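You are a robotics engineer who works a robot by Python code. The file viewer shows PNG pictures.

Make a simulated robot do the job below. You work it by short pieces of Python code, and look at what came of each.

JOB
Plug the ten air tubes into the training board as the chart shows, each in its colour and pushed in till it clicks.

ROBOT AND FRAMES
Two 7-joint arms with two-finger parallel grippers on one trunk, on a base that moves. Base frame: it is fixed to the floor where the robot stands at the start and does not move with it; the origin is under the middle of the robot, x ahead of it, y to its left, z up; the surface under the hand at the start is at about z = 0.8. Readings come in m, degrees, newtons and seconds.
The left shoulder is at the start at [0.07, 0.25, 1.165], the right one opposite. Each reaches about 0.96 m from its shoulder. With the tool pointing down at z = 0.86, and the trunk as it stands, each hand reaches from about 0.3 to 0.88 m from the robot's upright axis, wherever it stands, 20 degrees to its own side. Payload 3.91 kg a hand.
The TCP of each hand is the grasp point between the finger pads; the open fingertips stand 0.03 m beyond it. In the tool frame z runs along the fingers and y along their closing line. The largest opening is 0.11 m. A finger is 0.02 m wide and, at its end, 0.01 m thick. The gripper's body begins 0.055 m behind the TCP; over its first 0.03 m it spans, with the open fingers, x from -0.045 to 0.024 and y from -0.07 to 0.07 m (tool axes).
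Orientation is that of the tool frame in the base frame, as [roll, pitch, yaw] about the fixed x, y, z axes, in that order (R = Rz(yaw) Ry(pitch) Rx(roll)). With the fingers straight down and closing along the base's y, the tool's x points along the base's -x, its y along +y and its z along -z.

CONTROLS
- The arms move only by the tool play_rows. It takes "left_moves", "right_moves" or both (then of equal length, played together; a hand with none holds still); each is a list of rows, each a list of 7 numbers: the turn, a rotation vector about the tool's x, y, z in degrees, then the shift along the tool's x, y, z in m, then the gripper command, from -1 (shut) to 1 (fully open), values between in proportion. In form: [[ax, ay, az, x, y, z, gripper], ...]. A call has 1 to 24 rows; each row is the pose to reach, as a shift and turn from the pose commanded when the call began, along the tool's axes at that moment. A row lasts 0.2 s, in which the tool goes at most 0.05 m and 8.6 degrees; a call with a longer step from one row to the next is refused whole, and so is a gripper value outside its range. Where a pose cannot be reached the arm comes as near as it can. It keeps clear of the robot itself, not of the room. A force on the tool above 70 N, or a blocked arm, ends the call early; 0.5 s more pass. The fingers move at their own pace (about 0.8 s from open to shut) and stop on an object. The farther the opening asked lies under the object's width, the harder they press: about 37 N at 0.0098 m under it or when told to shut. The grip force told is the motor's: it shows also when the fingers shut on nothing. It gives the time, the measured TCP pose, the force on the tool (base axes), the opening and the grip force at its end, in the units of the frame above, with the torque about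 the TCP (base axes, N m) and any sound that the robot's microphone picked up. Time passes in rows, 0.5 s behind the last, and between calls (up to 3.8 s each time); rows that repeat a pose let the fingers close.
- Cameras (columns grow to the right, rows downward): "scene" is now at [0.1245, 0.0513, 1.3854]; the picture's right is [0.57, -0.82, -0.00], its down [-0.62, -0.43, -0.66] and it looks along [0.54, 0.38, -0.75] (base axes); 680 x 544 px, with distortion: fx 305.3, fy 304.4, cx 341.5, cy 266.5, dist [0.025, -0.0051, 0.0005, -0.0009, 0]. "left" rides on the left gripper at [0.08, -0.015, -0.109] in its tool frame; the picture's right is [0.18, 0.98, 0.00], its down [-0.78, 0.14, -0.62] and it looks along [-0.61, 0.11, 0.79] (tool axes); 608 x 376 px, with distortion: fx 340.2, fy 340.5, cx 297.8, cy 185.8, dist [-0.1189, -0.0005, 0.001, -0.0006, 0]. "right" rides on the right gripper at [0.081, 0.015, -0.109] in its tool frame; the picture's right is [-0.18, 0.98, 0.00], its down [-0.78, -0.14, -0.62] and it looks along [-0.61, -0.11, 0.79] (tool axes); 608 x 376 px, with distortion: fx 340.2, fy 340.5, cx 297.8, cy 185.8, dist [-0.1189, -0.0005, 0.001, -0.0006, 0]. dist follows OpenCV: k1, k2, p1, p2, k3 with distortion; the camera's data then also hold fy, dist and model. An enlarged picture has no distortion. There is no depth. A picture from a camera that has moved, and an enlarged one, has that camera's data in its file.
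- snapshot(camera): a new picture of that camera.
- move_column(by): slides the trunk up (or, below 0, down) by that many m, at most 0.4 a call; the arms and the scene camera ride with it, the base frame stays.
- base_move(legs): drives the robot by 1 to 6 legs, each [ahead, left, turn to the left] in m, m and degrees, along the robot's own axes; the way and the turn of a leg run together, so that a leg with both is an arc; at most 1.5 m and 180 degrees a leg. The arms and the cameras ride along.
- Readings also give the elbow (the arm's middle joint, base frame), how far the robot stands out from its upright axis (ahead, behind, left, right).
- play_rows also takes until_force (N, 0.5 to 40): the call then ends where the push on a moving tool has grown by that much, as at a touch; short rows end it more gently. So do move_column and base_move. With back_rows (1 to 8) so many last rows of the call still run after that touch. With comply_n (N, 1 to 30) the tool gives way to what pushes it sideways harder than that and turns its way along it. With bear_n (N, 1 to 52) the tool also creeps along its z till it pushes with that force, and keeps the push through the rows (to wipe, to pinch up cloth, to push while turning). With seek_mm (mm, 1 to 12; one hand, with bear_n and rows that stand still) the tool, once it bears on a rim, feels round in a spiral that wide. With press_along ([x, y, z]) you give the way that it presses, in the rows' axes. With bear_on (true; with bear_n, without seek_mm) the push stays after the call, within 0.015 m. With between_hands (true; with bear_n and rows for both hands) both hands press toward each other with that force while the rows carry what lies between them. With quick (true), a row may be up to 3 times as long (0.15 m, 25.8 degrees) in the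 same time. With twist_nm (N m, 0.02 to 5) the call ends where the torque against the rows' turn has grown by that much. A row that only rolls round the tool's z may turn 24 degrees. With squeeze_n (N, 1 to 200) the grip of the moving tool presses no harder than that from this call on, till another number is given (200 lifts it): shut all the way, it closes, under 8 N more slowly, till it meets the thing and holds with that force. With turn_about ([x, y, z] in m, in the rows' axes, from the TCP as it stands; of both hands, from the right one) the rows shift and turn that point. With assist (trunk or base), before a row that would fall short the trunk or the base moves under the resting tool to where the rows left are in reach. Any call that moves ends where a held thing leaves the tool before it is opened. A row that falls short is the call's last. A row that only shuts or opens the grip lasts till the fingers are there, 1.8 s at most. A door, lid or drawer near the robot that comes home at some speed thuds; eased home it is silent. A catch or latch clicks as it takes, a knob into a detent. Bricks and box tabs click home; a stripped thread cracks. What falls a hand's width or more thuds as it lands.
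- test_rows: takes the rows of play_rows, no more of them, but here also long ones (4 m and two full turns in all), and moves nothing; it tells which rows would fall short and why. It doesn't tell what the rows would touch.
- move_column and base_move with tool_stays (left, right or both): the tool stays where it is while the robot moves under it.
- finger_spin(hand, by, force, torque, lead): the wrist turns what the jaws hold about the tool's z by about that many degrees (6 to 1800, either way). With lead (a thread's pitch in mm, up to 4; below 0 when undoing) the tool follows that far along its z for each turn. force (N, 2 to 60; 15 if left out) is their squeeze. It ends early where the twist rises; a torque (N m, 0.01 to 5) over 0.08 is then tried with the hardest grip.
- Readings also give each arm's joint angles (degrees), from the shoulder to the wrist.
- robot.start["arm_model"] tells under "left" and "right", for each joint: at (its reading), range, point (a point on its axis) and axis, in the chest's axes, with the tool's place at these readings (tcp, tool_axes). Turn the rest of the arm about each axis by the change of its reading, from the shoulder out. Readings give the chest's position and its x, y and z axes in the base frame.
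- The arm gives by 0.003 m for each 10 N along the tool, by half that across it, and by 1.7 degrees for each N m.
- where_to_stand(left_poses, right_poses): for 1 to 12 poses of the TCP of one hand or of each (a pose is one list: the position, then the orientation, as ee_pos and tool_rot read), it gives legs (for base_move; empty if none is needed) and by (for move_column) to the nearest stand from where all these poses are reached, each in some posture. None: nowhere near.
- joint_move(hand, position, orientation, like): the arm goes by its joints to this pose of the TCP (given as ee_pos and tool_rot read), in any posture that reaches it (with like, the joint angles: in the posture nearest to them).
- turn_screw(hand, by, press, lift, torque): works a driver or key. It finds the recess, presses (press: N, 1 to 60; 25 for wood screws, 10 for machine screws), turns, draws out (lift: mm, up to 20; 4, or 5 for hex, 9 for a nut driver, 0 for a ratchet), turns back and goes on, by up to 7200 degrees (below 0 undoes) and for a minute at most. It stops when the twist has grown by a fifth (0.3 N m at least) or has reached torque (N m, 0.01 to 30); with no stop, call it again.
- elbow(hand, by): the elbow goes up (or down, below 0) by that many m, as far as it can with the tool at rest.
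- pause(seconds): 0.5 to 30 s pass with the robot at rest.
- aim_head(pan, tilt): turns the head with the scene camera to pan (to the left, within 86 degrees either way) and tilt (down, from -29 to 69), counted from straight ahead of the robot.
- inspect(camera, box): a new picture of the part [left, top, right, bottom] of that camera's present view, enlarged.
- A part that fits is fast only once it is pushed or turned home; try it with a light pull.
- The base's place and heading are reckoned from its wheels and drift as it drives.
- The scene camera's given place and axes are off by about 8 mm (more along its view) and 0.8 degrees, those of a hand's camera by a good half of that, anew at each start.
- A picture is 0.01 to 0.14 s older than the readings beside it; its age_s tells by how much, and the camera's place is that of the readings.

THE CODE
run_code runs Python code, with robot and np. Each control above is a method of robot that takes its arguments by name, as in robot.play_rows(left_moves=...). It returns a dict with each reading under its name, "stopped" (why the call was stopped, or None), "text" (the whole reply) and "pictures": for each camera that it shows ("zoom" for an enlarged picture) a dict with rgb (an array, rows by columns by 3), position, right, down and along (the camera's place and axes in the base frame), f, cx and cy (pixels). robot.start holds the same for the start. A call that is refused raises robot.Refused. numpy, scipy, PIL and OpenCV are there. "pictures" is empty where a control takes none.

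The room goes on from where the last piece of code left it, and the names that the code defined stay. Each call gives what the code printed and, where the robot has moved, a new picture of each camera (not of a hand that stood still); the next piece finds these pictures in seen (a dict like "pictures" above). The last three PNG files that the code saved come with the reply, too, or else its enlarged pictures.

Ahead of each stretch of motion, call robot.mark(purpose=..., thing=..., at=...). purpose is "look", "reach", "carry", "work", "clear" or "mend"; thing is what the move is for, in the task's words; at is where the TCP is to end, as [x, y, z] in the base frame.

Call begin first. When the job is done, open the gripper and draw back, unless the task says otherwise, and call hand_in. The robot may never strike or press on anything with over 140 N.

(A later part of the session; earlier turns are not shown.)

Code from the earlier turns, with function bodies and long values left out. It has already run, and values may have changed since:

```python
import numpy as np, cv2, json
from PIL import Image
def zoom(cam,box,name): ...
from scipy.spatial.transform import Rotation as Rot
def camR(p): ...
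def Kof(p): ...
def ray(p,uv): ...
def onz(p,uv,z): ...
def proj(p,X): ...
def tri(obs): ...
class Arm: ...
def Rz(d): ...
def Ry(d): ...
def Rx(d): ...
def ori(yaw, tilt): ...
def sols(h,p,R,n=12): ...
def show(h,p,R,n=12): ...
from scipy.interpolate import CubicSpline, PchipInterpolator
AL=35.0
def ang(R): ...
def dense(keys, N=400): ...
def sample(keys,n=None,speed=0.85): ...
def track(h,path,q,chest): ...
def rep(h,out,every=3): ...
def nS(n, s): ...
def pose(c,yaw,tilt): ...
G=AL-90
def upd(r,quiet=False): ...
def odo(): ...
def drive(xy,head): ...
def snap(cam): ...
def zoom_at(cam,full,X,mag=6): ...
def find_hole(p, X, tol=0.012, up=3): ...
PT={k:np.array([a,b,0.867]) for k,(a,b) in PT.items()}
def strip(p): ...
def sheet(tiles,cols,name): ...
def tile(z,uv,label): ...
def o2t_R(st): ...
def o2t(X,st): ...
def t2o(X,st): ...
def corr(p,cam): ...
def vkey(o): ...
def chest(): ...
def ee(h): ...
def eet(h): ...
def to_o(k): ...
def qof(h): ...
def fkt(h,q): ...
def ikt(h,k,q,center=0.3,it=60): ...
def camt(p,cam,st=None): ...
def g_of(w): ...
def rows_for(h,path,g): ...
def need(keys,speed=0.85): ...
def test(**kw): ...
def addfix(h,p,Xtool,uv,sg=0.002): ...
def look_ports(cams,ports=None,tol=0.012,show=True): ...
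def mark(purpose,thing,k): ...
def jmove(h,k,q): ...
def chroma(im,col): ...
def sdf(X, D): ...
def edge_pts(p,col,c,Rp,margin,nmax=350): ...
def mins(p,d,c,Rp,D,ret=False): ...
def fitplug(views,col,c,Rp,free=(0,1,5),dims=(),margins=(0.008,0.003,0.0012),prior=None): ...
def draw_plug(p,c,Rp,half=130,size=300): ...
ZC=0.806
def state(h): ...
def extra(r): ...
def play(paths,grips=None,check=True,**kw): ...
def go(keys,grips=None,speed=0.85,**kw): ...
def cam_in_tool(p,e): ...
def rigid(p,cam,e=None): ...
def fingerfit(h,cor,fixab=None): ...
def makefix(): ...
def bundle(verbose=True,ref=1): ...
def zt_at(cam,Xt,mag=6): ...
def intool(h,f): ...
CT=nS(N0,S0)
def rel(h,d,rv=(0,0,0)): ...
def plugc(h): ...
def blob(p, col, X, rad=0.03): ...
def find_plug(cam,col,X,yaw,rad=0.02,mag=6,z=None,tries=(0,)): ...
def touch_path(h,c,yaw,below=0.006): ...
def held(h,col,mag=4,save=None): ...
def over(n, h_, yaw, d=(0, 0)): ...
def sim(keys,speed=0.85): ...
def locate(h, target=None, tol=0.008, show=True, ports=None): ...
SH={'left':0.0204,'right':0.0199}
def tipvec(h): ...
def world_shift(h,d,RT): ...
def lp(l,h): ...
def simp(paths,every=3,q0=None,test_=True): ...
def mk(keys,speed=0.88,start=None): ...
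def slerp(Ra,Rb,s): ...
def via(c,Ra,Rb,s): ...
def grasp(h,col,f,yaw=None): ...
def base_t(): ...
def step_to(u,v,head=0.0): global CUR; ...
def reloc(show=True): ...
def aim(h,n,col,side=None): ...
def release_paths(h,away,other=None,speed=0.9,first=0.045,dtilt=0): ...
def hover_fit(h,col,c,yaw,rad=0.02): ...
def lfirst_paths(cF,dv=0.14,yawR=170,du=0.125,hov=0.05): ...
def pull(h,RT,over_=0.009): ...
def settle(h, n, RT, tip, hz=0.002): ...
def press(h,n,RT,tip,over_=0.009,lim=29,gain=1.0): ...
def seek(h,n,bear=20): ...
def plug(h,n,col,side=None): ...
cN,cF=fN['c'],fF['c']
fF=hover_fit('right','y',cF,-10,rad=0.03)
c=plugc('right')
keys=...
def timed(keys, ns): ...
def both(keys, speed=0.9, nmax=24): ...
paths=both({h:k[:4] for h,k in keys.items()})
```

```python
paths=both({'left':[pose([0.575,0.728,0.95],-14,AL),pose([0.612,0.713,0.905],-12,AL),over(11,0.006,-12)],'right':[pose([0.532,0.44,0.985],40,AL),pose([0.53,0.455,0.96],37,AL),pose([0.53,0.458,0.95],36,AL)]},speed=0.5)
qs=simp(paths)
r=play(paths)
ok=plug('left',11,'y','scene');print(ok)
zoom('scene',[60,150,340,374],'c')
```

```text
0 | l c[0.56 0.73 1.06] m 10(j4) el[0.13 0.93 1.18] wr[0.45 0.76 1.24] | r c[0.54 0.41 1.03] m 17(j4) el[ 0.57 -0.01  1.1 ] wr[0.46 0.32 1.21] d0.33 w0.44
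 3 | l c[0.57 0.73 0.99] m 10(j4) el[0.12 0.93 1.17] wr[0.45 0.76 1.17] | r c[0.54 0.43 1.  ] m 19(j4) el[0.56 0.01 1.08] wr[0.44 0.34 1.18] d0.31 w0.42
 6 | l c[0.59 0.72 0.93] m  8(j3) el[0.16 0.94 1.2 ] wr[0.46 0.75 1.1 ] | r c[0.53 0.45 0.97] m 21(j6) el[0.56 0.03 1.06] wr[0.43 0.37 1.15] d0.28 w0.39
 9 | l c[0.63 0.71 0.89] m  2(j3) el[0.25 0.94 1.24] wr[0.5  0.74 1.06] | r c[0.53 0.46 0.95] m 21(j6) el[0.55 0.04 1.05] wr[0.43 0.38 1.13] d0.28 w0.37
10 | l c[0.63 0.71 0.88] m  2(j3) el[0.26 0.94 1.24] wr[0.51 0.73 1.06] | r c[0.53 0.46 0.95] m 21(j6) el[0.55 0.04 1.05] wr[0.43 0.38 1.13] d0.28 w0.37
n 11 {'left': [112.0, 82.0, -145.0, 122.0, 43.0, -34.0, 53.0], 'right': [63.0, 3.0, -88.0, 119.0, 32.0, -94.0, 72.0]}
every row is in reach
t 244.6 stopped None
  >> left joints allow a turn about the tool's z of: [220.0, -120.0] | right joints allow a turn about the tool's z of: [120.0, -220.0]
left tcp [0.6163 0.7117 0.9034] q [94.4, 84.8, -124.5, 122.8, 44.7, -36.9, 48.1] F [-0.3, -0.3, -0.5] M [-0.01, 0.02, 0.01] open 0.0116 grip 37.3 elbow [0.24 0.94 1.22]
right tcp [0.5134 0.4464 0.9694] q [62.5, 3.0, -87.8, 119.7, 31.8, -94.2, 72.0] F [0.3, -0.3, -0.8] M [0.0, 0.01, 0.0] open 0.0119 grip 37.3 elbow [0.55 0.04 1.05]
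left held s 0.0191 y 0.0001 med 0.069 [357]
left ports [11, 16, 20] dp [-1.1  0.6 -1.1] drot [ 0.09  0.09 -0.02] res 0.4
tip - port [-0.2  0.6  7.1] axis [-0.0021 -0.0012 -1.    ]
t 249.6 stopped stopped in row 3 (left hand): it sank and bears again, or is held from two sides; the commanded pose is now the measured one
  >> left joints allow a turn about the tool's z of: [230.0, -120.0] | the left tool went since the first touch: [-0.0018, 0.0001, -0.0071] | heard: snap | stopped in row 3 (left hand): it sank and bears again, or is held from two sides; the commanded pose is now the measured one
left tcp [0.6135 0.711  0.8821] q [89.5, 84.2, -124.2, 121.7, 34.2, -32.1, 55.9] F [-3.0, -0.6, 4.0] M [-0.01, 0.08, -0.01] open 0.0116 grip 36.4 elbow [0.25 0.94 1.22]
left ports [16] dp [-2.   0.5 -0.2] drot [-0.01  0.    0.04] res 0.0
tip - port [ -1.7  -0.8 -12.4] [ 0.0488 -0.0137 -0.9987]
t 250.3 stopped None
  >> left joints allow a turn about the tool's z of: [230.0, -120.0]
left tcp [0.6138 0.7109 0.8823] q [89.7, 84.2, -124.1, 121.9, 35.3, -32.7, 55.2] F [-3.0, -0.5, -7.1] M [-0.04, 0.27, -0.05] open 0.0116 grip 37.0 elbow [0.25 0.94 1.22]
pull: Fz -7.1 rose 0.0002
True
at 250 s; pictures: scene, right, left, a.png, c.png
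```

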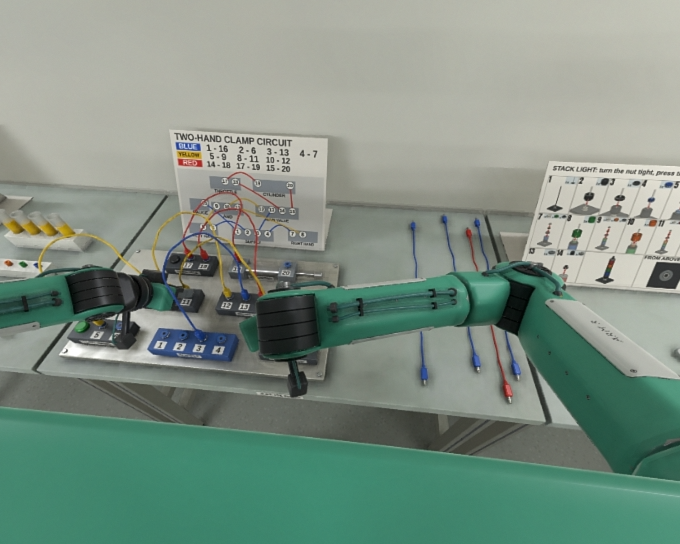

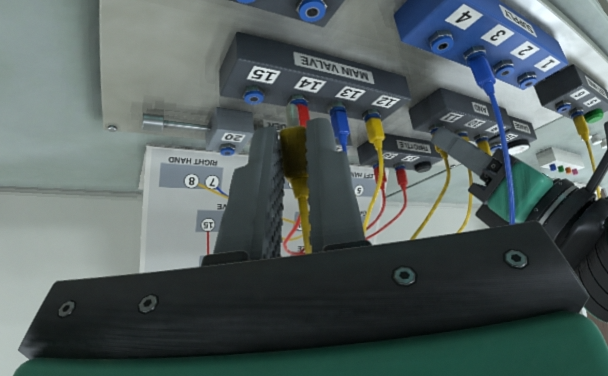

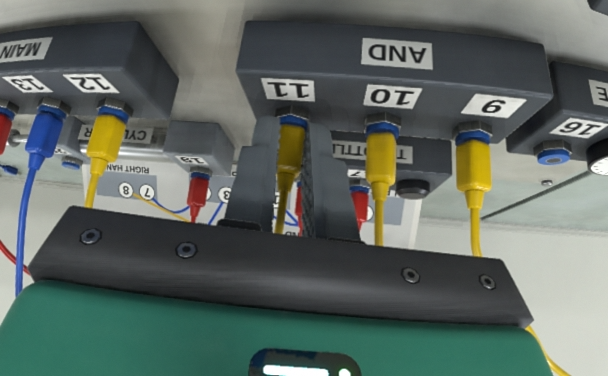

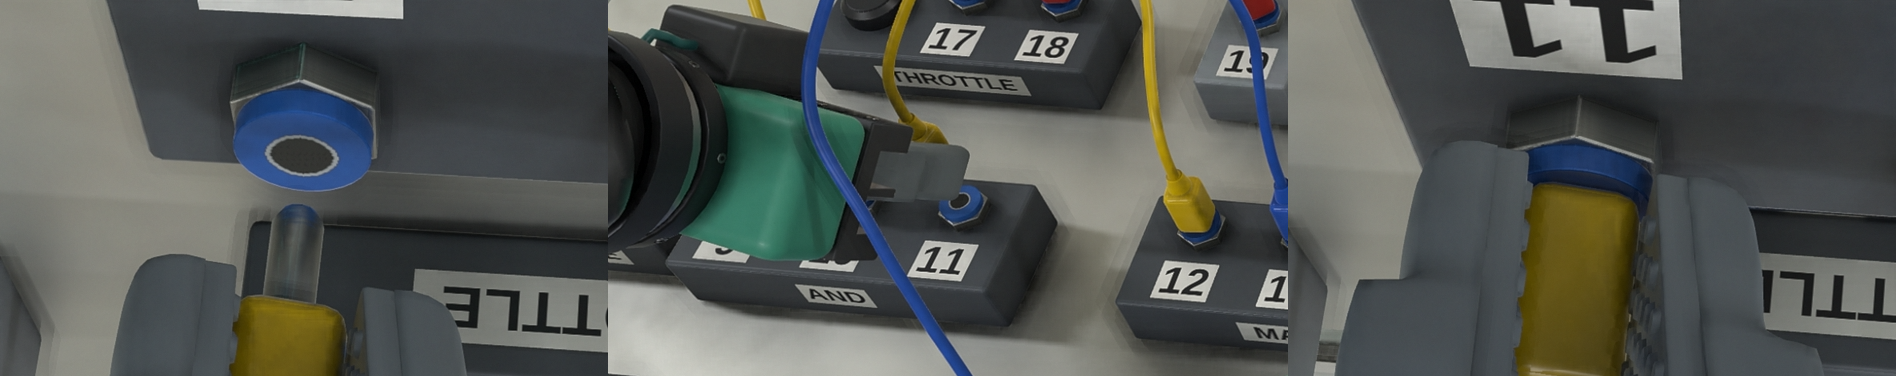

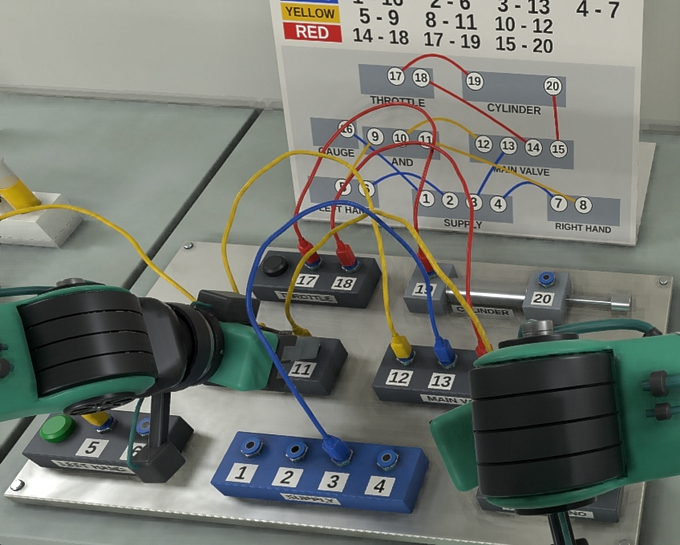

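```python
paths,gr=release_paths('left',[pose([0.565,0.728,0.96],-13,28),pose([0.55,0.70,1.11],-8,10)],{'right':[pose([0.533,0.445,0.905],35,AL),over(8,0.006,35)]},speed=0.75)
qs=simp(paths)
mark('carry','second end of the yellow tube to port 8',over(8,0.006,35))
r=play(paths,gr)
ok=plug('right',8,'y');print(ok)
zoom('scene',[60,150,340,374],'c')
```

```text
0 | l c[0.63 0.71 0.86] m 22(j3) el[0.25 0.94 1.22] wr[0.5  0.74 1.03] | r c[0.53 0.46 0.95] m 21(j6) el[0.55 0.04 1.05] wr[0.43 0.38 1.13] d0.28 w0.37
 3 | l c[0.58 0.72 0.92] m 13(j4) el[0.16 0.94 1.22] wr[0.46 0.75 1.1 ] | r c[0.53 0.45 0.93] m 22(j6) el[0.54 0.03 1.04] wr[0.43 0.38 1.11] d0.27 w0.37
 6 | l c[0.56 0.72 1.02] m 11(j4) el[0.16 0.94 1.22] wr[0.48 0.74 1.22] | r c[0.53 0.45 0.91] m 25(j6) el[0.54 0.02 1.03] wr[0.43 0.37 1.08] d0.30 w0.40
 9 | l c[0.55 0.7  1.1 ] m 14(j4) el[0.22 0.94 1.24] wr[0.51 0.71 1.31] | r c[0.53 0.44 0.88] m 26(j4) el[0.53 0.01 1.02] wr[0.43 0.37 1.06] d0.34 w0.43
10 | l c[0.55 0.7  1.11] m 14(j4) el[0.23 0.94 1.24] wr[0.51 0.71 1.32] | r c[0.53 0.44 0.88] m 27(j4) el[0.53 0.01 1.02] wr[0.43 0.37 1.06] d0.35 w0.44
n 11 {'left': [111.0, 87.0, -95.0, 129.0, 95.0, -93.0, 35.0], 'right': [58.0, 7.0, -94.0, 117.0, 25.0, -87.0, 72.0]}
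every row is in reach
t 253.0 stopped None
  >> left joints allow a turn about the tool's z of: [200.0, -130.0] | right joints allow a turn about the tool's z of: [150.0, -190.0]
left tcp [0.5366 0.7028 1.1367] q [105.3, 87.7, -87.8, 130.6, 95.4, -94.2, 35.2] F [0.4, -0.5, 0.1] M [-0.03, 0.0, 0.0] open 0.0217 grip 0.1 elbow [0.23 0.94 1.24]
right tcp [0.5202 0.431  0.9012] q [58.1, 7.3, -93.5, 117.3, 24.6, -87.3, 72.5] F [0.4, -0.8, 0.7] M [0.02, -0.01, -0.02] open 0.0119 grip 36.8 elbow [0.53 0.01 1.02]
right held s 0.0198 y -0.0002 med 0.111 [322]
right ports [1, 2, 4, 7, 8] dp [ 0.1 -1.4 -0.7] drot [-0.1  -0.    0.06] res 0.3
tip - port [ 1.9 -0.4  4.5] axis [ 0.     -0.0017 -1.    ]
t 253.8 stopped None
  >> right joints allow a turn about the tool's z of: [150.0, -190.0]
right tcp [0.5171 0.4308 0.9012] q [57.8, 7.0, -93.8, 117.4, 24.2, -87.5, 72.7] F [-0.2, 0.1, 0.1] M [0.01, -0.01, 0.01] open 0.0119 grip 36.9 elbow [0.53 0.02 1.02]
right held s 0.0198 y -0.0003 med 0.113 [323]
right ports [4, 7, 8] dp [ 0.2  0.3 -2.4] drot [-0.11  0.01  0.08] res 0.4
tip - port [-1.1  1.1  2.8] axis [-0.0001 -0.0019 -1.    ]
t 257.8 stopped stopped in row 3 (right hand): it sank and bears again, or is held from two sides; the commanded pose is now the measured one
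  >> right joints allow a turn about the tool's z of: [150.0, -180.0] | the right tool went since the first touch: [-0.0012, -0.0009, -0.0092] | heard: snap | stopped in row 3 (right hand): it sank and bears again, or is held from two sides; the commanded pose is now the measured one
right tcp [0.5172 0.4298 0.8819] q [55.8, 7.6, -95.8, 116.7, 18.7, -86.1, 73.7] F [-0.9, -3.1, 0.3] M [-0.1, 0.05, -0.01] open 0.0119 grip 36.9 elbow [0.52 0.01 1.  ]
right ports [2, 4, 7] dp [-0.3 -0.1 -0.6] drot [-0.07  0.   -0.04] res 0.1
tip - port [  0.5   0.4 -13.7] [ 0.0421  0.0176 -0.999 ]
t 258.4 stopped None
  >> right joints allow a turn about the tool's z of: [150.0, -180.0]
right tcp [0.5172 0.4298 0.8819] q [55.8, 7.7, -95.7, 116.9, 18.7, -86.1, 73.7] F [-0.1, 1.1, -6.5] M [-0.07, 0.12, 0.0] open 0.0119 grip 37.1 elbow [0.52 0.   1.01]
pull: Fz -6.5 rose 0.0000
True
at 258 s; pictures: scene, right, left, a.png, c.png
```

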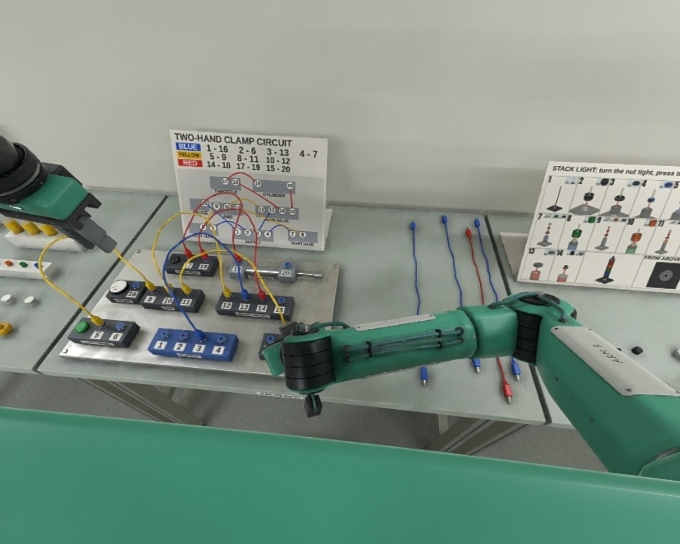

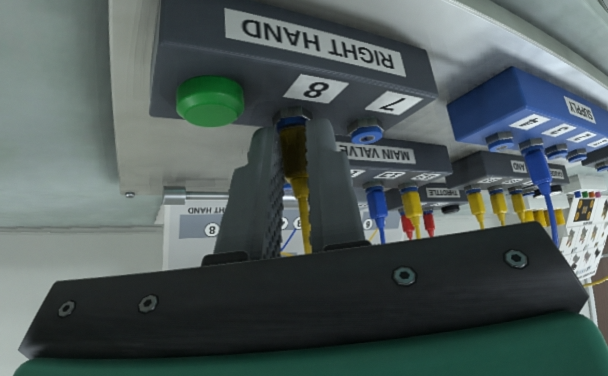

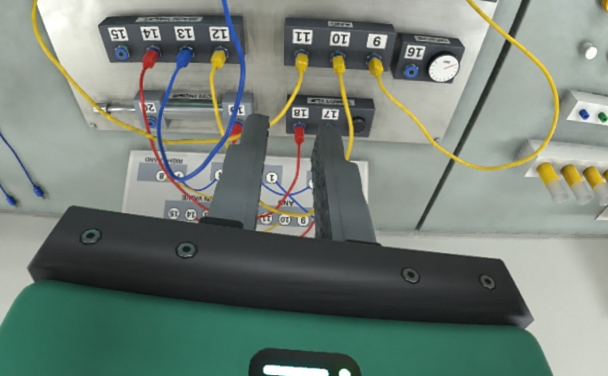

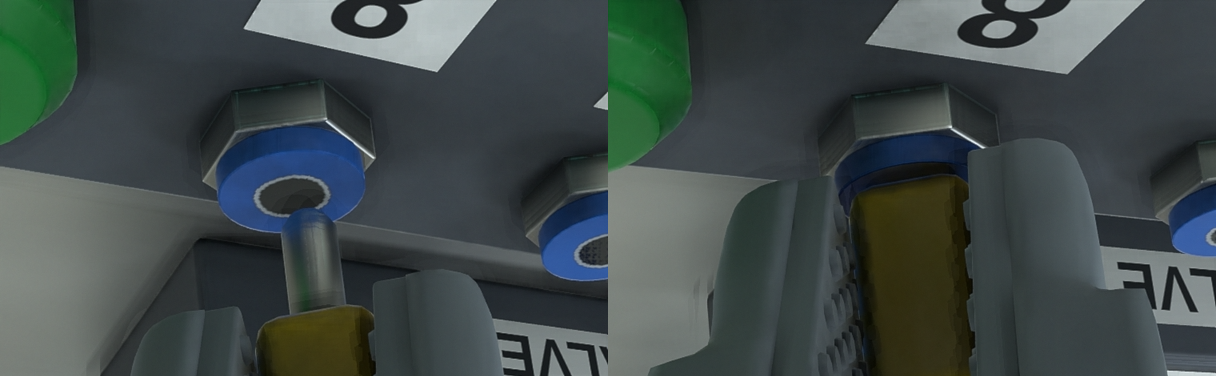

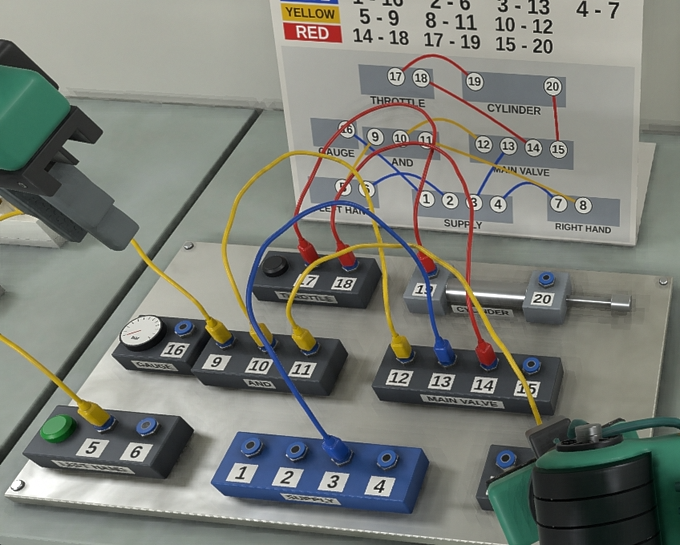

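```python
pl_=camt(rigid(snap('left'),'left'),'left');ps_=camt(snap('scene'),'scene')
Image.fromarray(pl_['rgb']).resize((1216,752),Image.LANCZOS).save('a.png')
zs=camt(robot.inspect(camera='scene',box=[20,200,200,344])['pictures']['zoom'],'scene');Image.fromarray(zs['rgb']).save('b.png')
def curve_tri(pa,ua,pb,ub):
    ub=np.array(ub,float);t=np.r_[0,np.cumsum(np.linalg.norm(np.diff(ub,axis=0),axis=1))];B=PchipInterpolator(t,ub)(np.linspace(0,t[-1],200))
    for u_ in ua:
        res=[tri([(pa,u_),(pb,b)]) for b in B];e=np.array([r[1][0] for r in res]);out=[]
        for i in range(1,len(e)-1):
            if e[i]<=e[i-1] and e[i]<e[i+1] and e[i]<0.004 and 0.84<res[i][0][2]<1.1: out.append(res[i][0].round(3).tolist())
        print(u_,out)
```

```text
at 258 s; pictures: a.png, b.png
```

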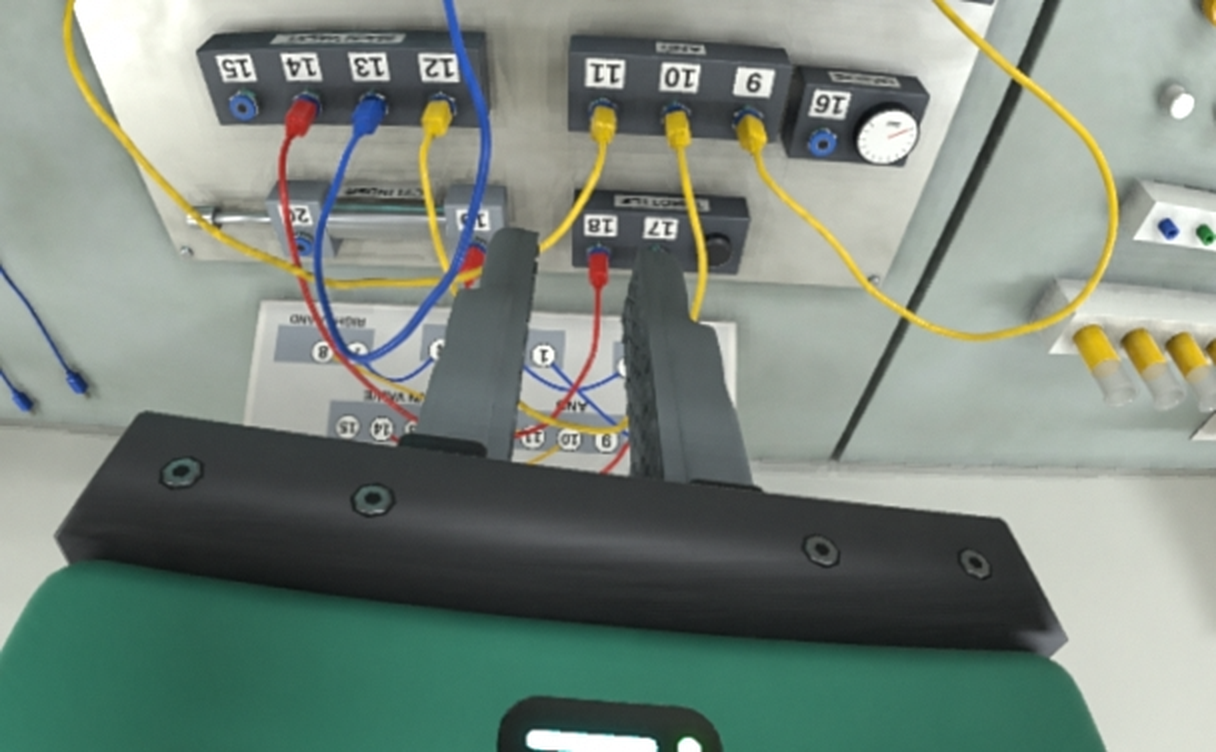

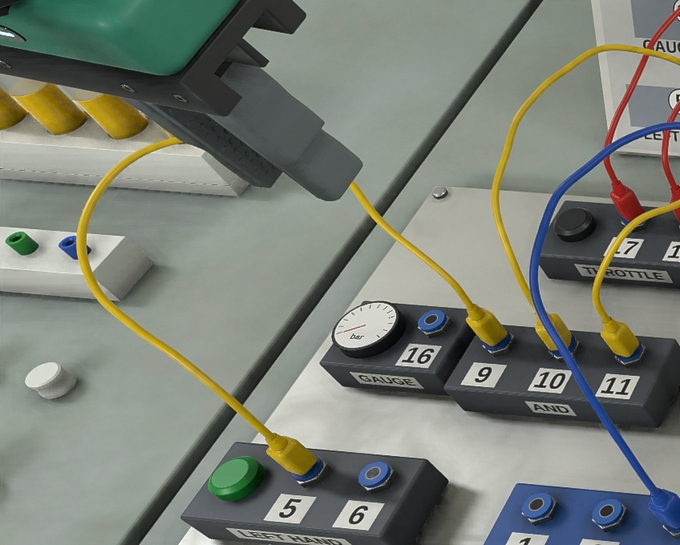

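```python
ua=np.array([(757,160),(775,190),(820,230),(868,287),(920,322),(975,336),(1040,325),(1085,293),(1112,225),(1095,150),(1030,85),(945,10)])/2
ub=[(470,303),(440,272),(390,230),(355,185),(310,145),(250,128),(185,140),(130,158),(95,200),(83,250),(105,300),(180,362),(240,410),(270,437)]
curve_tri(pl_,ua,zs,ub)
```

```text
[378.5  80. ] [[0.634, 0.794, 0.891]]
[387.5  95. ] [[0.636, 0.8, 0.918]]
[410. 115.] [[0.646, 0.824, 0.938]]
[434.  143.5] [[0.672, 0.855, 0.952]]
[460. 161.] [[0.7, 0.898, 0.947], [0.571, 0.804, 1.086]]
[487.5 168. ] [[0.73, 0.956, 0.925], [0.64, 0.879, 1.018]]
[520.  162.5] [[0.662, 0.94, 0.984]]
[542.5 146.5] [[0.627, 0.941, 0.997]]
[556.  112.5] [[0.598, 0.948, 0.98]]
[547.5  75. ] [[0.569, 0.929, 0.966]]
[515.   42.5] [[0.537, 0.872, 0.982], [0.55, 0.893, 0.95]]
[472.5   5. ] [[0.53, 0.853, 0.928]]
at 258 s; pictures: none, as the robot has not moved
```

```python
def settle(h,n,RT,tip,hz=0.002,gain=0.7):
    ax=RT@nS(0,1);rv=np.cross(ax,[0,0,-1.]);rv=rv if np.linalg.norm(rv)>0.012 else rv*0
    dR=Rot.from_rotvec(RT.T@rv).as_matrix();p,R=eet(h);tv=tipvec(h)
    d=RT.T@((PT[n]+[0,0,hz]-tip)*[gain,gain,1])
    k=(p+R@(tv+d-dR@tv),R@dR)
    return play({h:sample([(p,R),k],2)},check=False)
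fF,pF=find_plug('scene','b',[0.975,0.151],0,rad=0.02)
cF=fF['c'];cN=np.array([0.507,0.150,ZC])
hovF=pose(cF+[-0.002,0,0.03],181,G);Ra=eet('right')[1]
paths,gr=release_paths('right',[via([0.55,0.33,0.94],Ra,hovF[1],0.18),via([0.84,0.17,0.92],Ra,hovF[1],0.70),hovF],speed=0.97)
qs=simp(paths)
if len(paths['right'])<=24:
    mark('reach','far plug of the second blue tube',pose(cF,180,G))
    r=play(paths,gr)
    fF=hover_fit('right','b',cF,0)
    if fF['med']<0.2 and np.linalg.norm(fF['c']-cF)<0.007:
        print(grasp('right','b',fF))
    fN,pN=find_plug('scene','b',cN,180)
```

```text
scene b [0.9737 0.1508 0.806 ] yaw 1.0 med 0.245 [127]
 0 | r c[0.53 0.44 0.86] m 28(j4) el[0.52 0.01 1.  ] wr[0.42 0.37 1.03]
 3 | r c[0.52 0.38 0.92] m 14(j4) el[ 0.54 -0.03  1.05] wr[0.41 0.31 1.1 ]
 6 | r c[0.57 0.31 0.94] m 13(j4) el[ 0.56 -0.09  1.13] wr[0.46 0.27 1.12]
 9 | r c[0.65 0.25 0.94] m 20(j4) el[ 0.55 -0.14  1.19] wr[0.53 0.23 1.12]
12 | r c[0.74 0.2  0.93] m 31(j4) el[ 0.54 -0.15  1.22] wr[0.61 0.2  1.1 ]
15 | r c[0.83 0.17 0.92] m 29(j3) el[ 0.55 -0.13  1.24] wr[0.69 0.17 1.08]
18 | r c[0.91 0.16 0.89] m 21(j3) el[ 0.57 -0.09  1.23] wr[0.75 0.16 1.03]
21 | r c[0.97 0.15 0.84] m 15(j3) el[ 0.58 -0.05  1.2 ] wr[0.79 0.15 0.97]
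22 | r c[0.97 0.15 0.84] m 14(j3) el[ 0.58 -0.04  1.2 ] wr[0.8  0.15 0.96]
n 23 {'right': [87.0, 15.0, -133.0, 66.0, 24.0, -35.0, -68.0]}
every row is in reach
t 263.5 stopped None
  >> right joints allow a turn about the tool's z of: [330.0, -120.0]
right tcp [0.9533 0.1506 0.8567] q [84.5, 17.8, -125.4, 67.0, 22.9, -37.2, -74.1] F [-0.3, -0.1, -0.5] M [0.0, 0.01, 0.02] open 0.0218 grip 0.0 elbow [ 0.58 -0.06  1.18]
right b [0.9732 0.1519 0.806 ] yaw -0.8 med 0.233 [603]
in tool: n -0.0506 y -0.0006 s 0.0200 axis tilt n 0.2 y 2.0 med 0.233 [603]
scene b [0.5075 0.1501 0.806 ] yaw -178.9 med 0.236 [228]
at 263 s; pictures: scene, right, b.png
```

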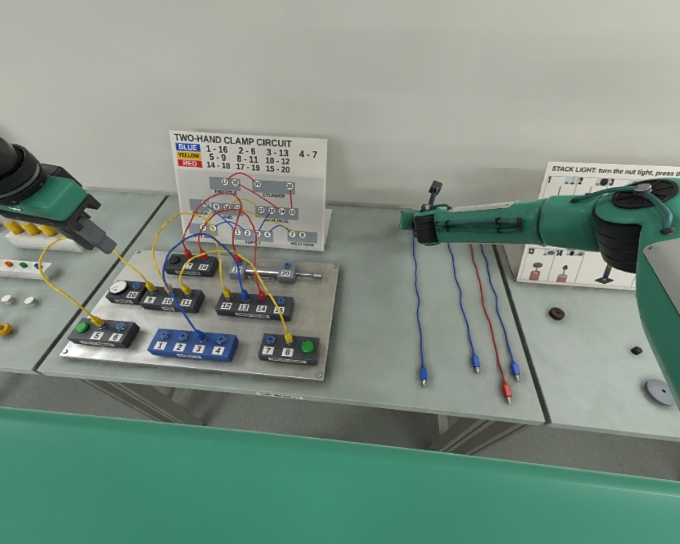

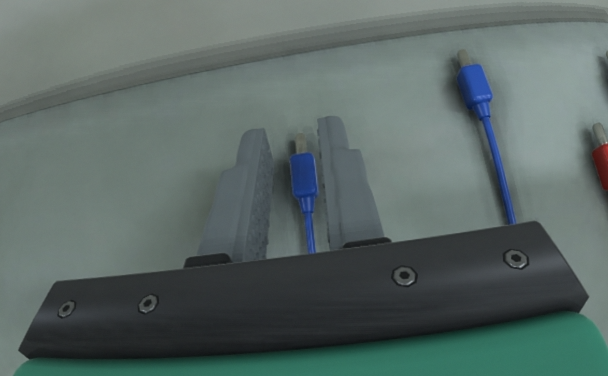

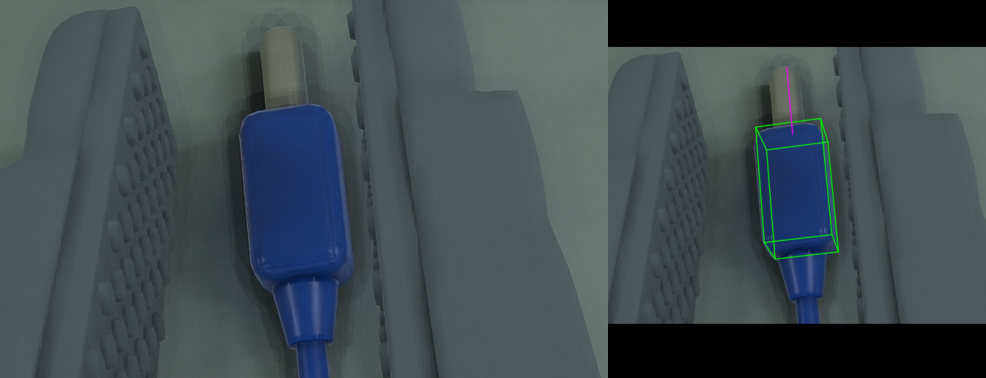

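```python
def chroma(im,col):
    im=im.astype(np.float32);R_,G_,B_=im[...,0],im[...,1],im[...,2];s=R_+G_+B_+30
    if col=='r': return (R_-G_)/s/0.13
    if col=='y': return np.minimum(R_-B_,G_-B_)/s/0.15
    if col=='b': return (B_-np.maximum(R_,G_*0.9))/s/0.08
fF=hover_fit('right','b',cF,0)
ok=grasp('right','b',fF,yaw=0.8);print(ok)
cN=fN['c'];c=plugc('right')
hovN=pose(cN+[-0.004,0,0.04],-2,G)
paths=both({'right':[pose(c+[-0.012,-0.003,0.04],180,G+8),pose([0.925,0.09,0.895],166,-24),pose([0.895,0.055,0.915],150,-6),pose([0.888,0.045,0.92],145,0)],
 'left':[pose([0.54,0.62,1.11],-7,4),pose([0.52,0.42,1.08],-4,-15),pose([0.507,0.24,0.97],-3,-38),hovN]})
qs=simp(paths,every=2)
```

```text
right b [0.9733 0.1518 0.806 ] yaw -0.7 med 0.243 [579]
in tool: n -0.0506 y -0.0005 s 0.0201 axis tilt n 0.2 y 2.0 med 0.243 [579]
t 266.5 stopped stopped in row 12 (right hand): the force on the tool changed by as much as was asked; the commanded pose now lies on the row's line, as far along as the tool got
  >> right joints allow a turn about the tool's z of: [320.0, -120.0] | stopped in row 12 (right hand): the force on the tool changed by as much as was asked; the commanded pose now lies on the row's line, as far along as the tool got
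right tcp [0.9553 0.1519 0.8259] q [80.5, 16.2, -124.6, 62.8, 19.4, -36.6, -72.0] F [0.0, 0.6, 1.0] M [-0.02, -0.05, 0.0] open 0.0215 grip 0.0 elbow [ 0.58 -0.05  1.16]
right b [0.9753 0.1514 0.8066] yaw 0.1 med 0.145 [564]
in tool: n -0.0194 y 0.0007 s 0.0199 axis tilt n -0.3 y 0.5 med 0.145 [564]
t 267.2 stopped None
  >> right joints allow a turn about the tool's z of: [320.0, -120.0]
right tcp [0.9532 0.1529 0.8252] q [80.6, 16.2, -124.6, 63.0, 19.5, -36.8, -72.0] F [0.4, -1.2, 0.8] M [-0.02, -0.05, -0.02] open 0.0116 grip 37.1 elbow [ 0.57 -0.05  1.16]
right held s 0.0207 y 0.0023 med 0.186 [300]
True
 0 | r c[0.97 0.15 0.82] m 21(j3) el[ 0.58 -0.05  1.17] wr[0.8  0.15 0.95] | l c[0.54 0.68 1.11] m 13(j4) el[0.25 0.94 1.25] wr[0.51 0.68 1.32] d0.74 w0.71
 2 | r c[0.96 0.15 0.85] m 17(j3) el[ 0.58 -0.06  1.22] wr[0.81 0.15 1.01] | l c[0.54 0.6  1.11] m 12(j4) el[0.34 0.91 1.27] wr[0.53 0.6  1.33] d0.66 w0.62
 4 | r c[0.94 0.12 0.88] m 18(j3) el[ 0.58 -0.07  1.25] wr[0.82 0.13 1.06] | l c[0.53 0.51 1.1 ] m 14(j4) el[0.43 0.86 1.28] wr[0.55 0.51 1.32] d0.61 w0.53
 6 | r c[0.93 0.09 0.89] m 21(j3) el[ 0.57 -0.08  1.26] wr[0.84 0.11 1.09] | l c[0.52 0.43 1.08] m 20(j4) el[0.5  0.79 1.28] wr[0.57 0.43 1.29] d0.56 w0.46
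 8 | r c[0.91 0.07 0.9 ] m 24(j3) el[ 0.57 -0.09  1.26] wr[0.86 0.09 1.11] | l c[0.51 0.35 1.05] m 23(j6) el[0.55 0.71 1.26] wr[0.59 0.35 1.25] d0.51 w0.39
10 | r c[0.9  0.06 0.91] m 26(j3) el[ 0.57 -0.09  1.26] wr[0.87 0.07 1.13] | l c[0.51 0.28 1.  ] m 25(j6) el[0.58 0.64 1.22] wr[0.62 0.27 1.19] d0.46 w0.33
12 | r c[0.89 0.05 0.92] m 27(j3) el[ 0.57 -0.1   1.25] wr[0.88 0.06 1.13] | l c[0.51 0.22 0.95] m 24(j6) el[0.59 0.57 1.17] wr[0.65 0.21 1.11] d0.42 w0.28
14 | r c[0.89 0.05 0.92] m 28(j3) el[ 0.57 -0.1   1.25] wr[0.89 0.05 1.14] | l c[0.5  0.17 0.88] m 21(j2) el[0.57 0.51 1.11] wr[0.67 0.16 1.02] d0.41 w0.27
16 | r c[0.89 0.05 0.92] m 29(j3) el[ 0.57 -0.1   1.25] wr[0.89 0.04 1.14] | l c[0.5  0.15 0.85] m 16(j2) el[0.56 0.48 1.08] wr[0.68 0.14 0.97] d0.41 w0.29
n 17 {'right': [94.0, 23.0, -118.0, 54.0, 109.0, -72.0, -118.0], 'left': [68.0, -7.0, -100.0, 63.0, 125.0, -95.0, 66.0]}
every row is in reach
at 267 s; pictures: scene, right, b.png, a.png
```

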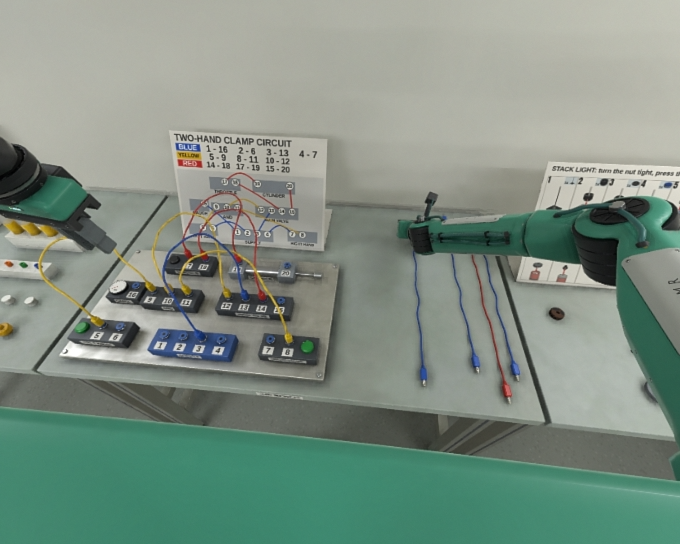

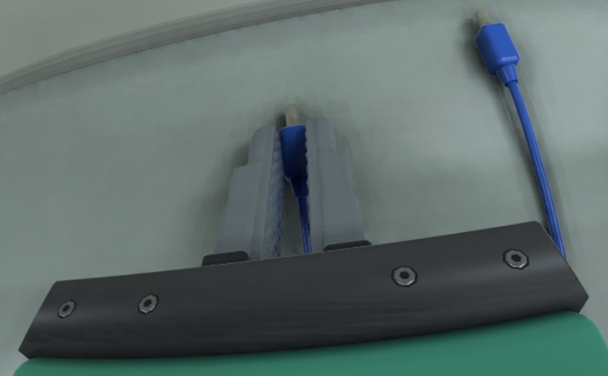

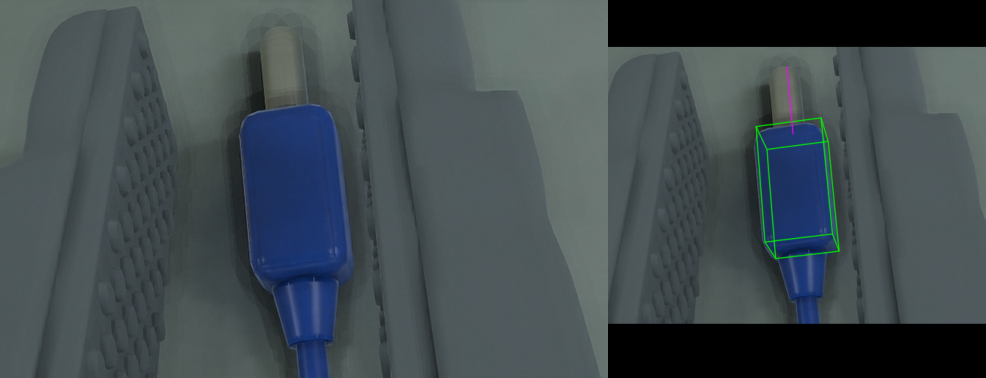

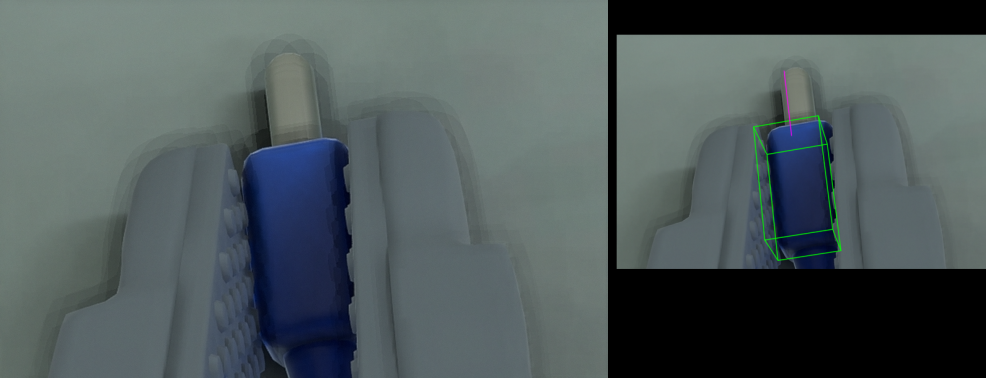

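```python
def chroma(im,col):
    im=im.astype(np.float32);R_,G_,B_=im[...,0],im[...,1],im[...,2];s=R_+G_+B_+30
    if col=='r': return (R_-G_)/s/0.13
    if col=='y': return np.minimum(R_-B_,G_-B_)/s/0.15
    if col=='b': return (B_-np.maximum(R_,G_*0.9))/s/0.115
fh,_,im=held('right','b');SH['right']=fh['c'][0]
mark('reach','near plug of the second blue tube',pose(cN,0,G))
r=play(paths)
fN=hover_fit('left','b',cN,178,rad=0.03);fN=hover_fit('left','b',fN['c'],fN['yaw'],rad=0.012)
if fN['med']<0.27 and np.linalg.norm(fN['c']-cN)<0.025:
    print(grasp('left','b',fN))
```

```text
right held s 0.0206 y 0.0006 med 0.151 [345]
t 271.9 stopped None
  >> left joints allow a turn about the tool's z of: [240.0, -120.0] | right joints allow a turn about the tool's z of: [290.0, -50.0]
right tcp [0.8928 0.0422 0.9497] q [93.2, 25.1, -113.4, 56.3, 104.9, -73.3, -116.5] F [-0.6, 0.4, 0.2] M [-0.02, -0.04, -0.03] open 0.0116 grip 36.6 elbow [ 0.56 -0.11  1.24]
left tcp [0.5246 0.1485 0.8606] q [68.4, -6.3, -100.3, 63.4, 124.8, -94.8, 66.5] F [-0.3, 0.1, -0.4] M [-0.02, 0.01, 0.0] open 0.0217 grip 0.1 elbow [0.56 0.48 1.08]
left b [0.499  0.1504 0.806 ] yaw 176.2 med 0.129 [553]
in tool: n -0.0546 y 0.0009 s 0.0256 axis tilt n -0.1 y 1.8 med 0.129 [553]
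left b [0.499  0.1504 0.806 ] yaw 176.1 med 0.129 [552]
in tool: n -0.0546 y 0.0009 s 0.0256 axis tilt n -0.1 y 1.8 med 0.129 [552]
t 275.7 stopped stopped in row 13 (left hand): the force on the tool changed by as much as was asked; the commanded pose now lies on the row's line, as far along as the tool got
  >> left joints allow a turn about the tool's z of: [240.0, -120.0] | stopped in row 13 (left hand): the force on the tool changed by as much as was asked; the commanded pose now lies on the row's line, as far along as the tool got
left tcp [0.5163 0.1507 0.8244] q [65.3, -7.7, -101.8, 60.1, 122.1, -95.0, 62.9] F [-0.4, 0.7, -0.9] M [0.0, -0.02, 0.03] open 0.0217 grip 0.0 elbow [0.55 0.47 1.06]
left b [0.498  0.1505 0.8051] yaw 175.5 med 0.134 [691]
in tool: n -0.0193 y -0.0014 s 0.0182 axis tilt n -0.1 y 0.6 med 0.134 [691]
t 276.4 stopped None
  >> left joints allow a turn about the tool's z of: [240.0, -120.0]
left tcp [0.5171 0.1498 0.8268] q [65.3, -8.0, -101.7, 59.6, 122.1, -95.3, 62.8] F [0.0, -0.5, -0.5] M [-0.01, -0.03, 0.0] open 0.012 grip 37.4 elbow [0.55 0.47 1.06]
left held s 0.0192 y -0.0002 med 0.145 [326]
True
at 276 s; pictures: scene, right, left, b.png, a.png
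```

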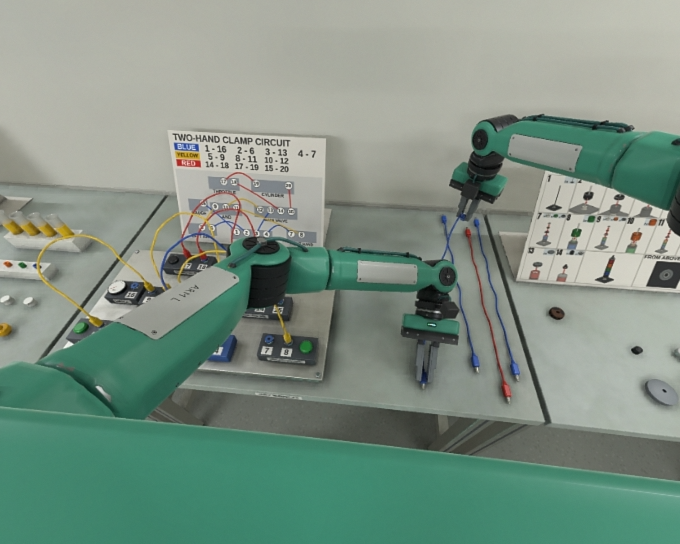

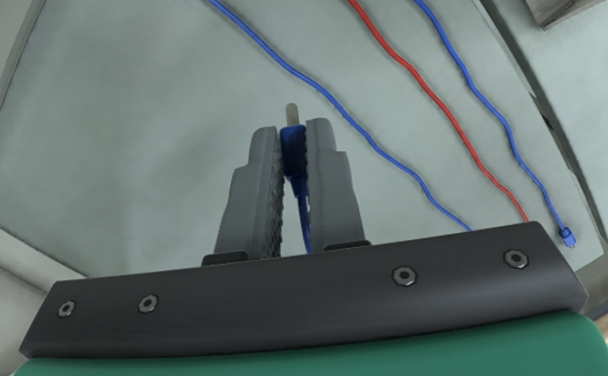

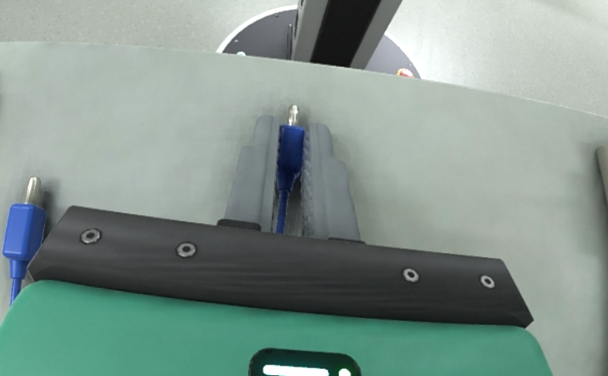

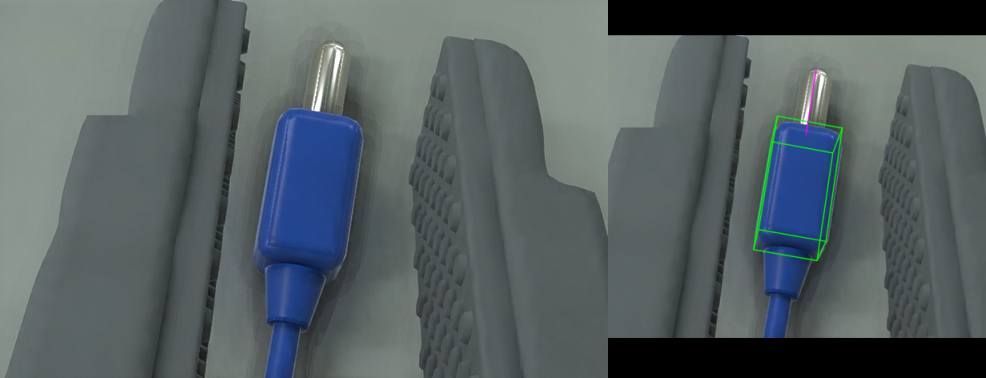

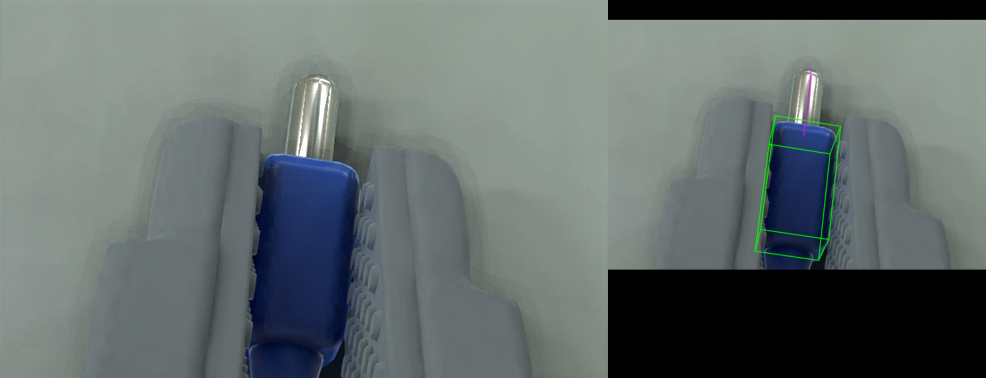

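```python
c=plugc('left')
paths=both({'left':[pose(c+[0.008,0,0.035],-4,G+8),pose([0.565,0.22,0.98],0,-15),pose([0.63,0.35,1.09],6,18),pose([0.69,0.485,1.115],10,30)],
 'right':[pose([0.875,0.05,0.95],140,2),pose([0.79,0.08,1.03],100,14),pose([0.68,0.14,1.09],58,25),pose([0.60,0.25,1.10],25,30)]})
qs=simp(paths,every=2)
```

```text
0 | l c[0.5  0.15 0.82] m 16(j2) el[0.56 0.48 1.08] wr[0.67 0.14 0.96] | r c[0.88 0.05 0.94] m 33(j3) el[ 0.57 -0.11  1.25] wr[0.89 0.04 1.15] d0.41 w0.31
 2 | l c[0.52 0.16 0.89] m 21(j2) el[0.58 0.51 1.14] wr[0.65 0.15 1.06] | r c[0.85 0.06 0.98] m 34(j3) el[ 0.55 -0.14  1.27] wr[0.87 0.04 1.19] d0.36 w0.28
 4 | l c[0.54 0.19 0.93] m 27(j2) el[0.59 0.55 1.19] wr[0.63 0.18 1.13] | r c[0.82 0.07 1.01] m 35(j3) el[ 0.53 -0.17  1.29] wr[0.84 0.03 1.22] d0.31 w0.27
 6 | l c[0.56 0.22 0.98] m 32(j6) el[0.59 0.59 1.24] wr[0.62 0.22 1.19] | r c[0.79 0.08 1.03] m 35(j3) el[ 0.51 -0.2   1.3 ] wr[0.8  0.02 1.24] d0.27 w0.27
 8 | l c[0.59 0.26 1.03] m 32(j6) el[0.58 0.63 1.29] wr[0.59 0.26 1.24] | r c[0.75 0.1  1.06] m 34(j3) el[ 0.48 -0.23  1.32] wr[0.74 0.03 1.26] d0.23 w0.28
10 | l c[0.61 0.31 1.07] m 28(j4) el[0.56 0.67 1.33] wr[0.57 0.3  1.28] | r c[0.71 0.12 1.08] m 32(j3) el[ 0.45 -0.25  1.34] wr[0.68 0.04 1.28] d0.22 w0.29
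12 | l c[0.63 0.36 1.09] m 22(j4) el[0.53 0.72 1.35] wr[0.56 0.35 1.3 ] | r c[0.67 0.15 1.09] m 25(j4) el[ 0.44 -0.25  1.36] wr[0.62 0.06 1.29] d0.22 w0.29
14 | l c[0.66 0.42 1.11] m 20(j4) el[0.5  0.77 1.35] wr[0.56 0.41 1.3 ] | r c[0.64 0.19 1.1 ] m 15(j4) el[ 0.46 -0.22  1.39] wr[0.56 0.12 1.29] d0.23 w0.28
16 | l c[0.69 0.48 1.11] m 19(j4) el[0.47 0.81 1.34] wr[0.58 0.46 1.3 ] | r c[0.61 0.24 1.1 ] m 11(j4) el[ 0.49 -0.15  1.42] wr[0.51 0.19 1.29] d0.25 w0.28
17 | l c[0.69 0.49 1.12] m 20(j4) el[0.46 0.82 1.34] wr[0.58 0.47 1.3 ] | r c[0.6  0.25 1.1 ] m 11(j4) el[ 0.49 -0.14  1.43] wr[0.5  0.2  1.29] d0.25 w0.28
n 18 {'left': [112.0, 47.0, -104.0, 124.0, 74.0, -82.0, 88.0], 'right': [125.0, 29.0, -115.0, 132.0, 77.0, -59.0, 83.0]}
every row is in reach
at 276 s; pictures: scene
```

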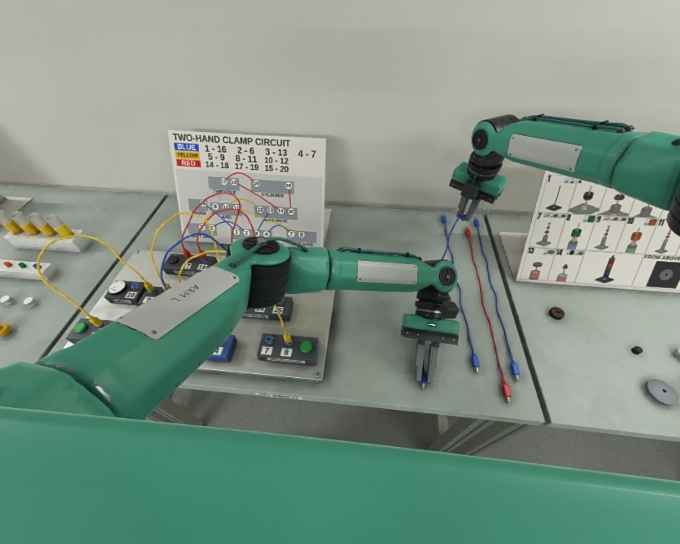

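```python
mark('carry','second blue tube to ports 16 and 1',over(16,0.006,12))
r=play(paths)
step_to(0.03,0.60)
print(plugc('left'),plugc('right'))
paths=both({'left':[pose([0.592,0.795,0.97],12,AL),pose([0.612,0.825,0.908],12,AL),over(16,0.006,12)],'right':[pose([0.485,0.58,1.02],22,33),pose([0.48,0.605,0.975],20,AL),pose([0.48,0.615,0.96],20,AL)]},speed=0.55)
qs=simp(paths,every=2)
zoom('scene',[150,170,400,370],'a')
```

```text
t 281.2 stopped None
  >> left joints allow a turn about the tool's z of: [260.0, -80.0] | right joints allow a turn about the tool's z of: [90.0, -270.0]
left tcp [0.6698 0.4815 1.1343] q [112.6, 45.9, -103.9, 124.8, 73.7, -82.4, 89.9] F [0.4, -0.6, -0.2] M [-0.01, -0.01, 0.0] open 0.012 grip 37.5 elbow [0.46 0.82 1.34]
right tcp [0.585  0.2421 1.1208] q [124.9, 29.9, -114.5, 133.0, 76.8, -58.5, 82.9] F [-0.2, 0.2, -0.6] M [0.04, -0.01, 0.0] open 0.0116 grip 37.2 elbow [ 0.49 -0.14  1.43]
t 283.8 stopped None
reloc [1, 2, 4, 6, 7, 15, 16] drift mm [-2.4  4.3] deg 0.12 res mm 0.1 base (array([0.0233, 0.6048]), np.float64(-0.6363061021769227))
[0.5946 0.7903 1.1136] [0.5027 0.5578 1.0992]
 0 | l c[0.59 0.79 1.1 ] m 19(j4) el[0.38 1.12 1.33] wr[0.48 0.77 1.29] | r c[0.5  0.56 1.09] m 11(j4) el[0.39 0.17 1.42] wr[0.4  0.51 1.28] d0.25 w0.27
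 2 | l c[0.59 0.79 1.05] m 17(j4) el[0.39 1.12 1.31] wr[0.47 0.77 1.23] | r c[0.49 0.56 1.07] m  9(j4) el[0.41 0.18 1.41] wr[0.39 0.52 1.25] d0.25 w0.27
 4 | l c[0.59 0.79 1.  ] m 17(j4) el[0.4  1.12 1.28] wr[0.47 0.77 1.18] | r c[0.49 0.57 1.04] m  8(j4) el[0.43 0.2  1.39] wr[0.38 0.53 1.22] d0.25 w0.26
 6 | l c[0.59 0.8  0.95] m 18(j4) el[0.4  1.11 1.26] wr[0.47 0.77 1.13] | r c[0.48 0.59 1.01] m  9(j4) el[0.45 0.23 1.37] wr[0.37 0.54 1.19] d0.25 w0.26
 8 | l c[0.61 0.82 0.91] m 23(j4) el[0.39 1.12 1.24] wr[0.48 0.8  1.09] | r c[0.48 0.6  0.98] m 11(j4) el[0.47 0.26 1.34] wr[0.36 0.56 1.15] d0.26 w0.28
10 | l c[0.64 0.84 0.89] m 28(j3) el[0.39 1.12 1.23] wr[0.51 0.82 1.06] | r c[0.48 0.61 0.96] m 12(j4) el[0.48 0.27 1.32] wr[0.36 0.57 1.14] d0.29 w0.30
11 | l c[0.64 0.84 0.88] m 27(j3) el[0.39 1.12 1.22] wr[0.52 0.82 1.06] | r c[0.48 0.62 0.96] m 12(j4) el[0.48 0.27 1.32] wr[0.36 0.57 1.14] d0.29 w0.30
n 12 {'left': [91.0, 46.0, -119.0, 114.0, 39.0, -65.0, 101.0], 'right': [105.0, 13.0, -121.0, 131.0, 45.0, -68.0, 112.0]}
every row is in reach
at 284 s; pictures: scene, right, left, a.png
```

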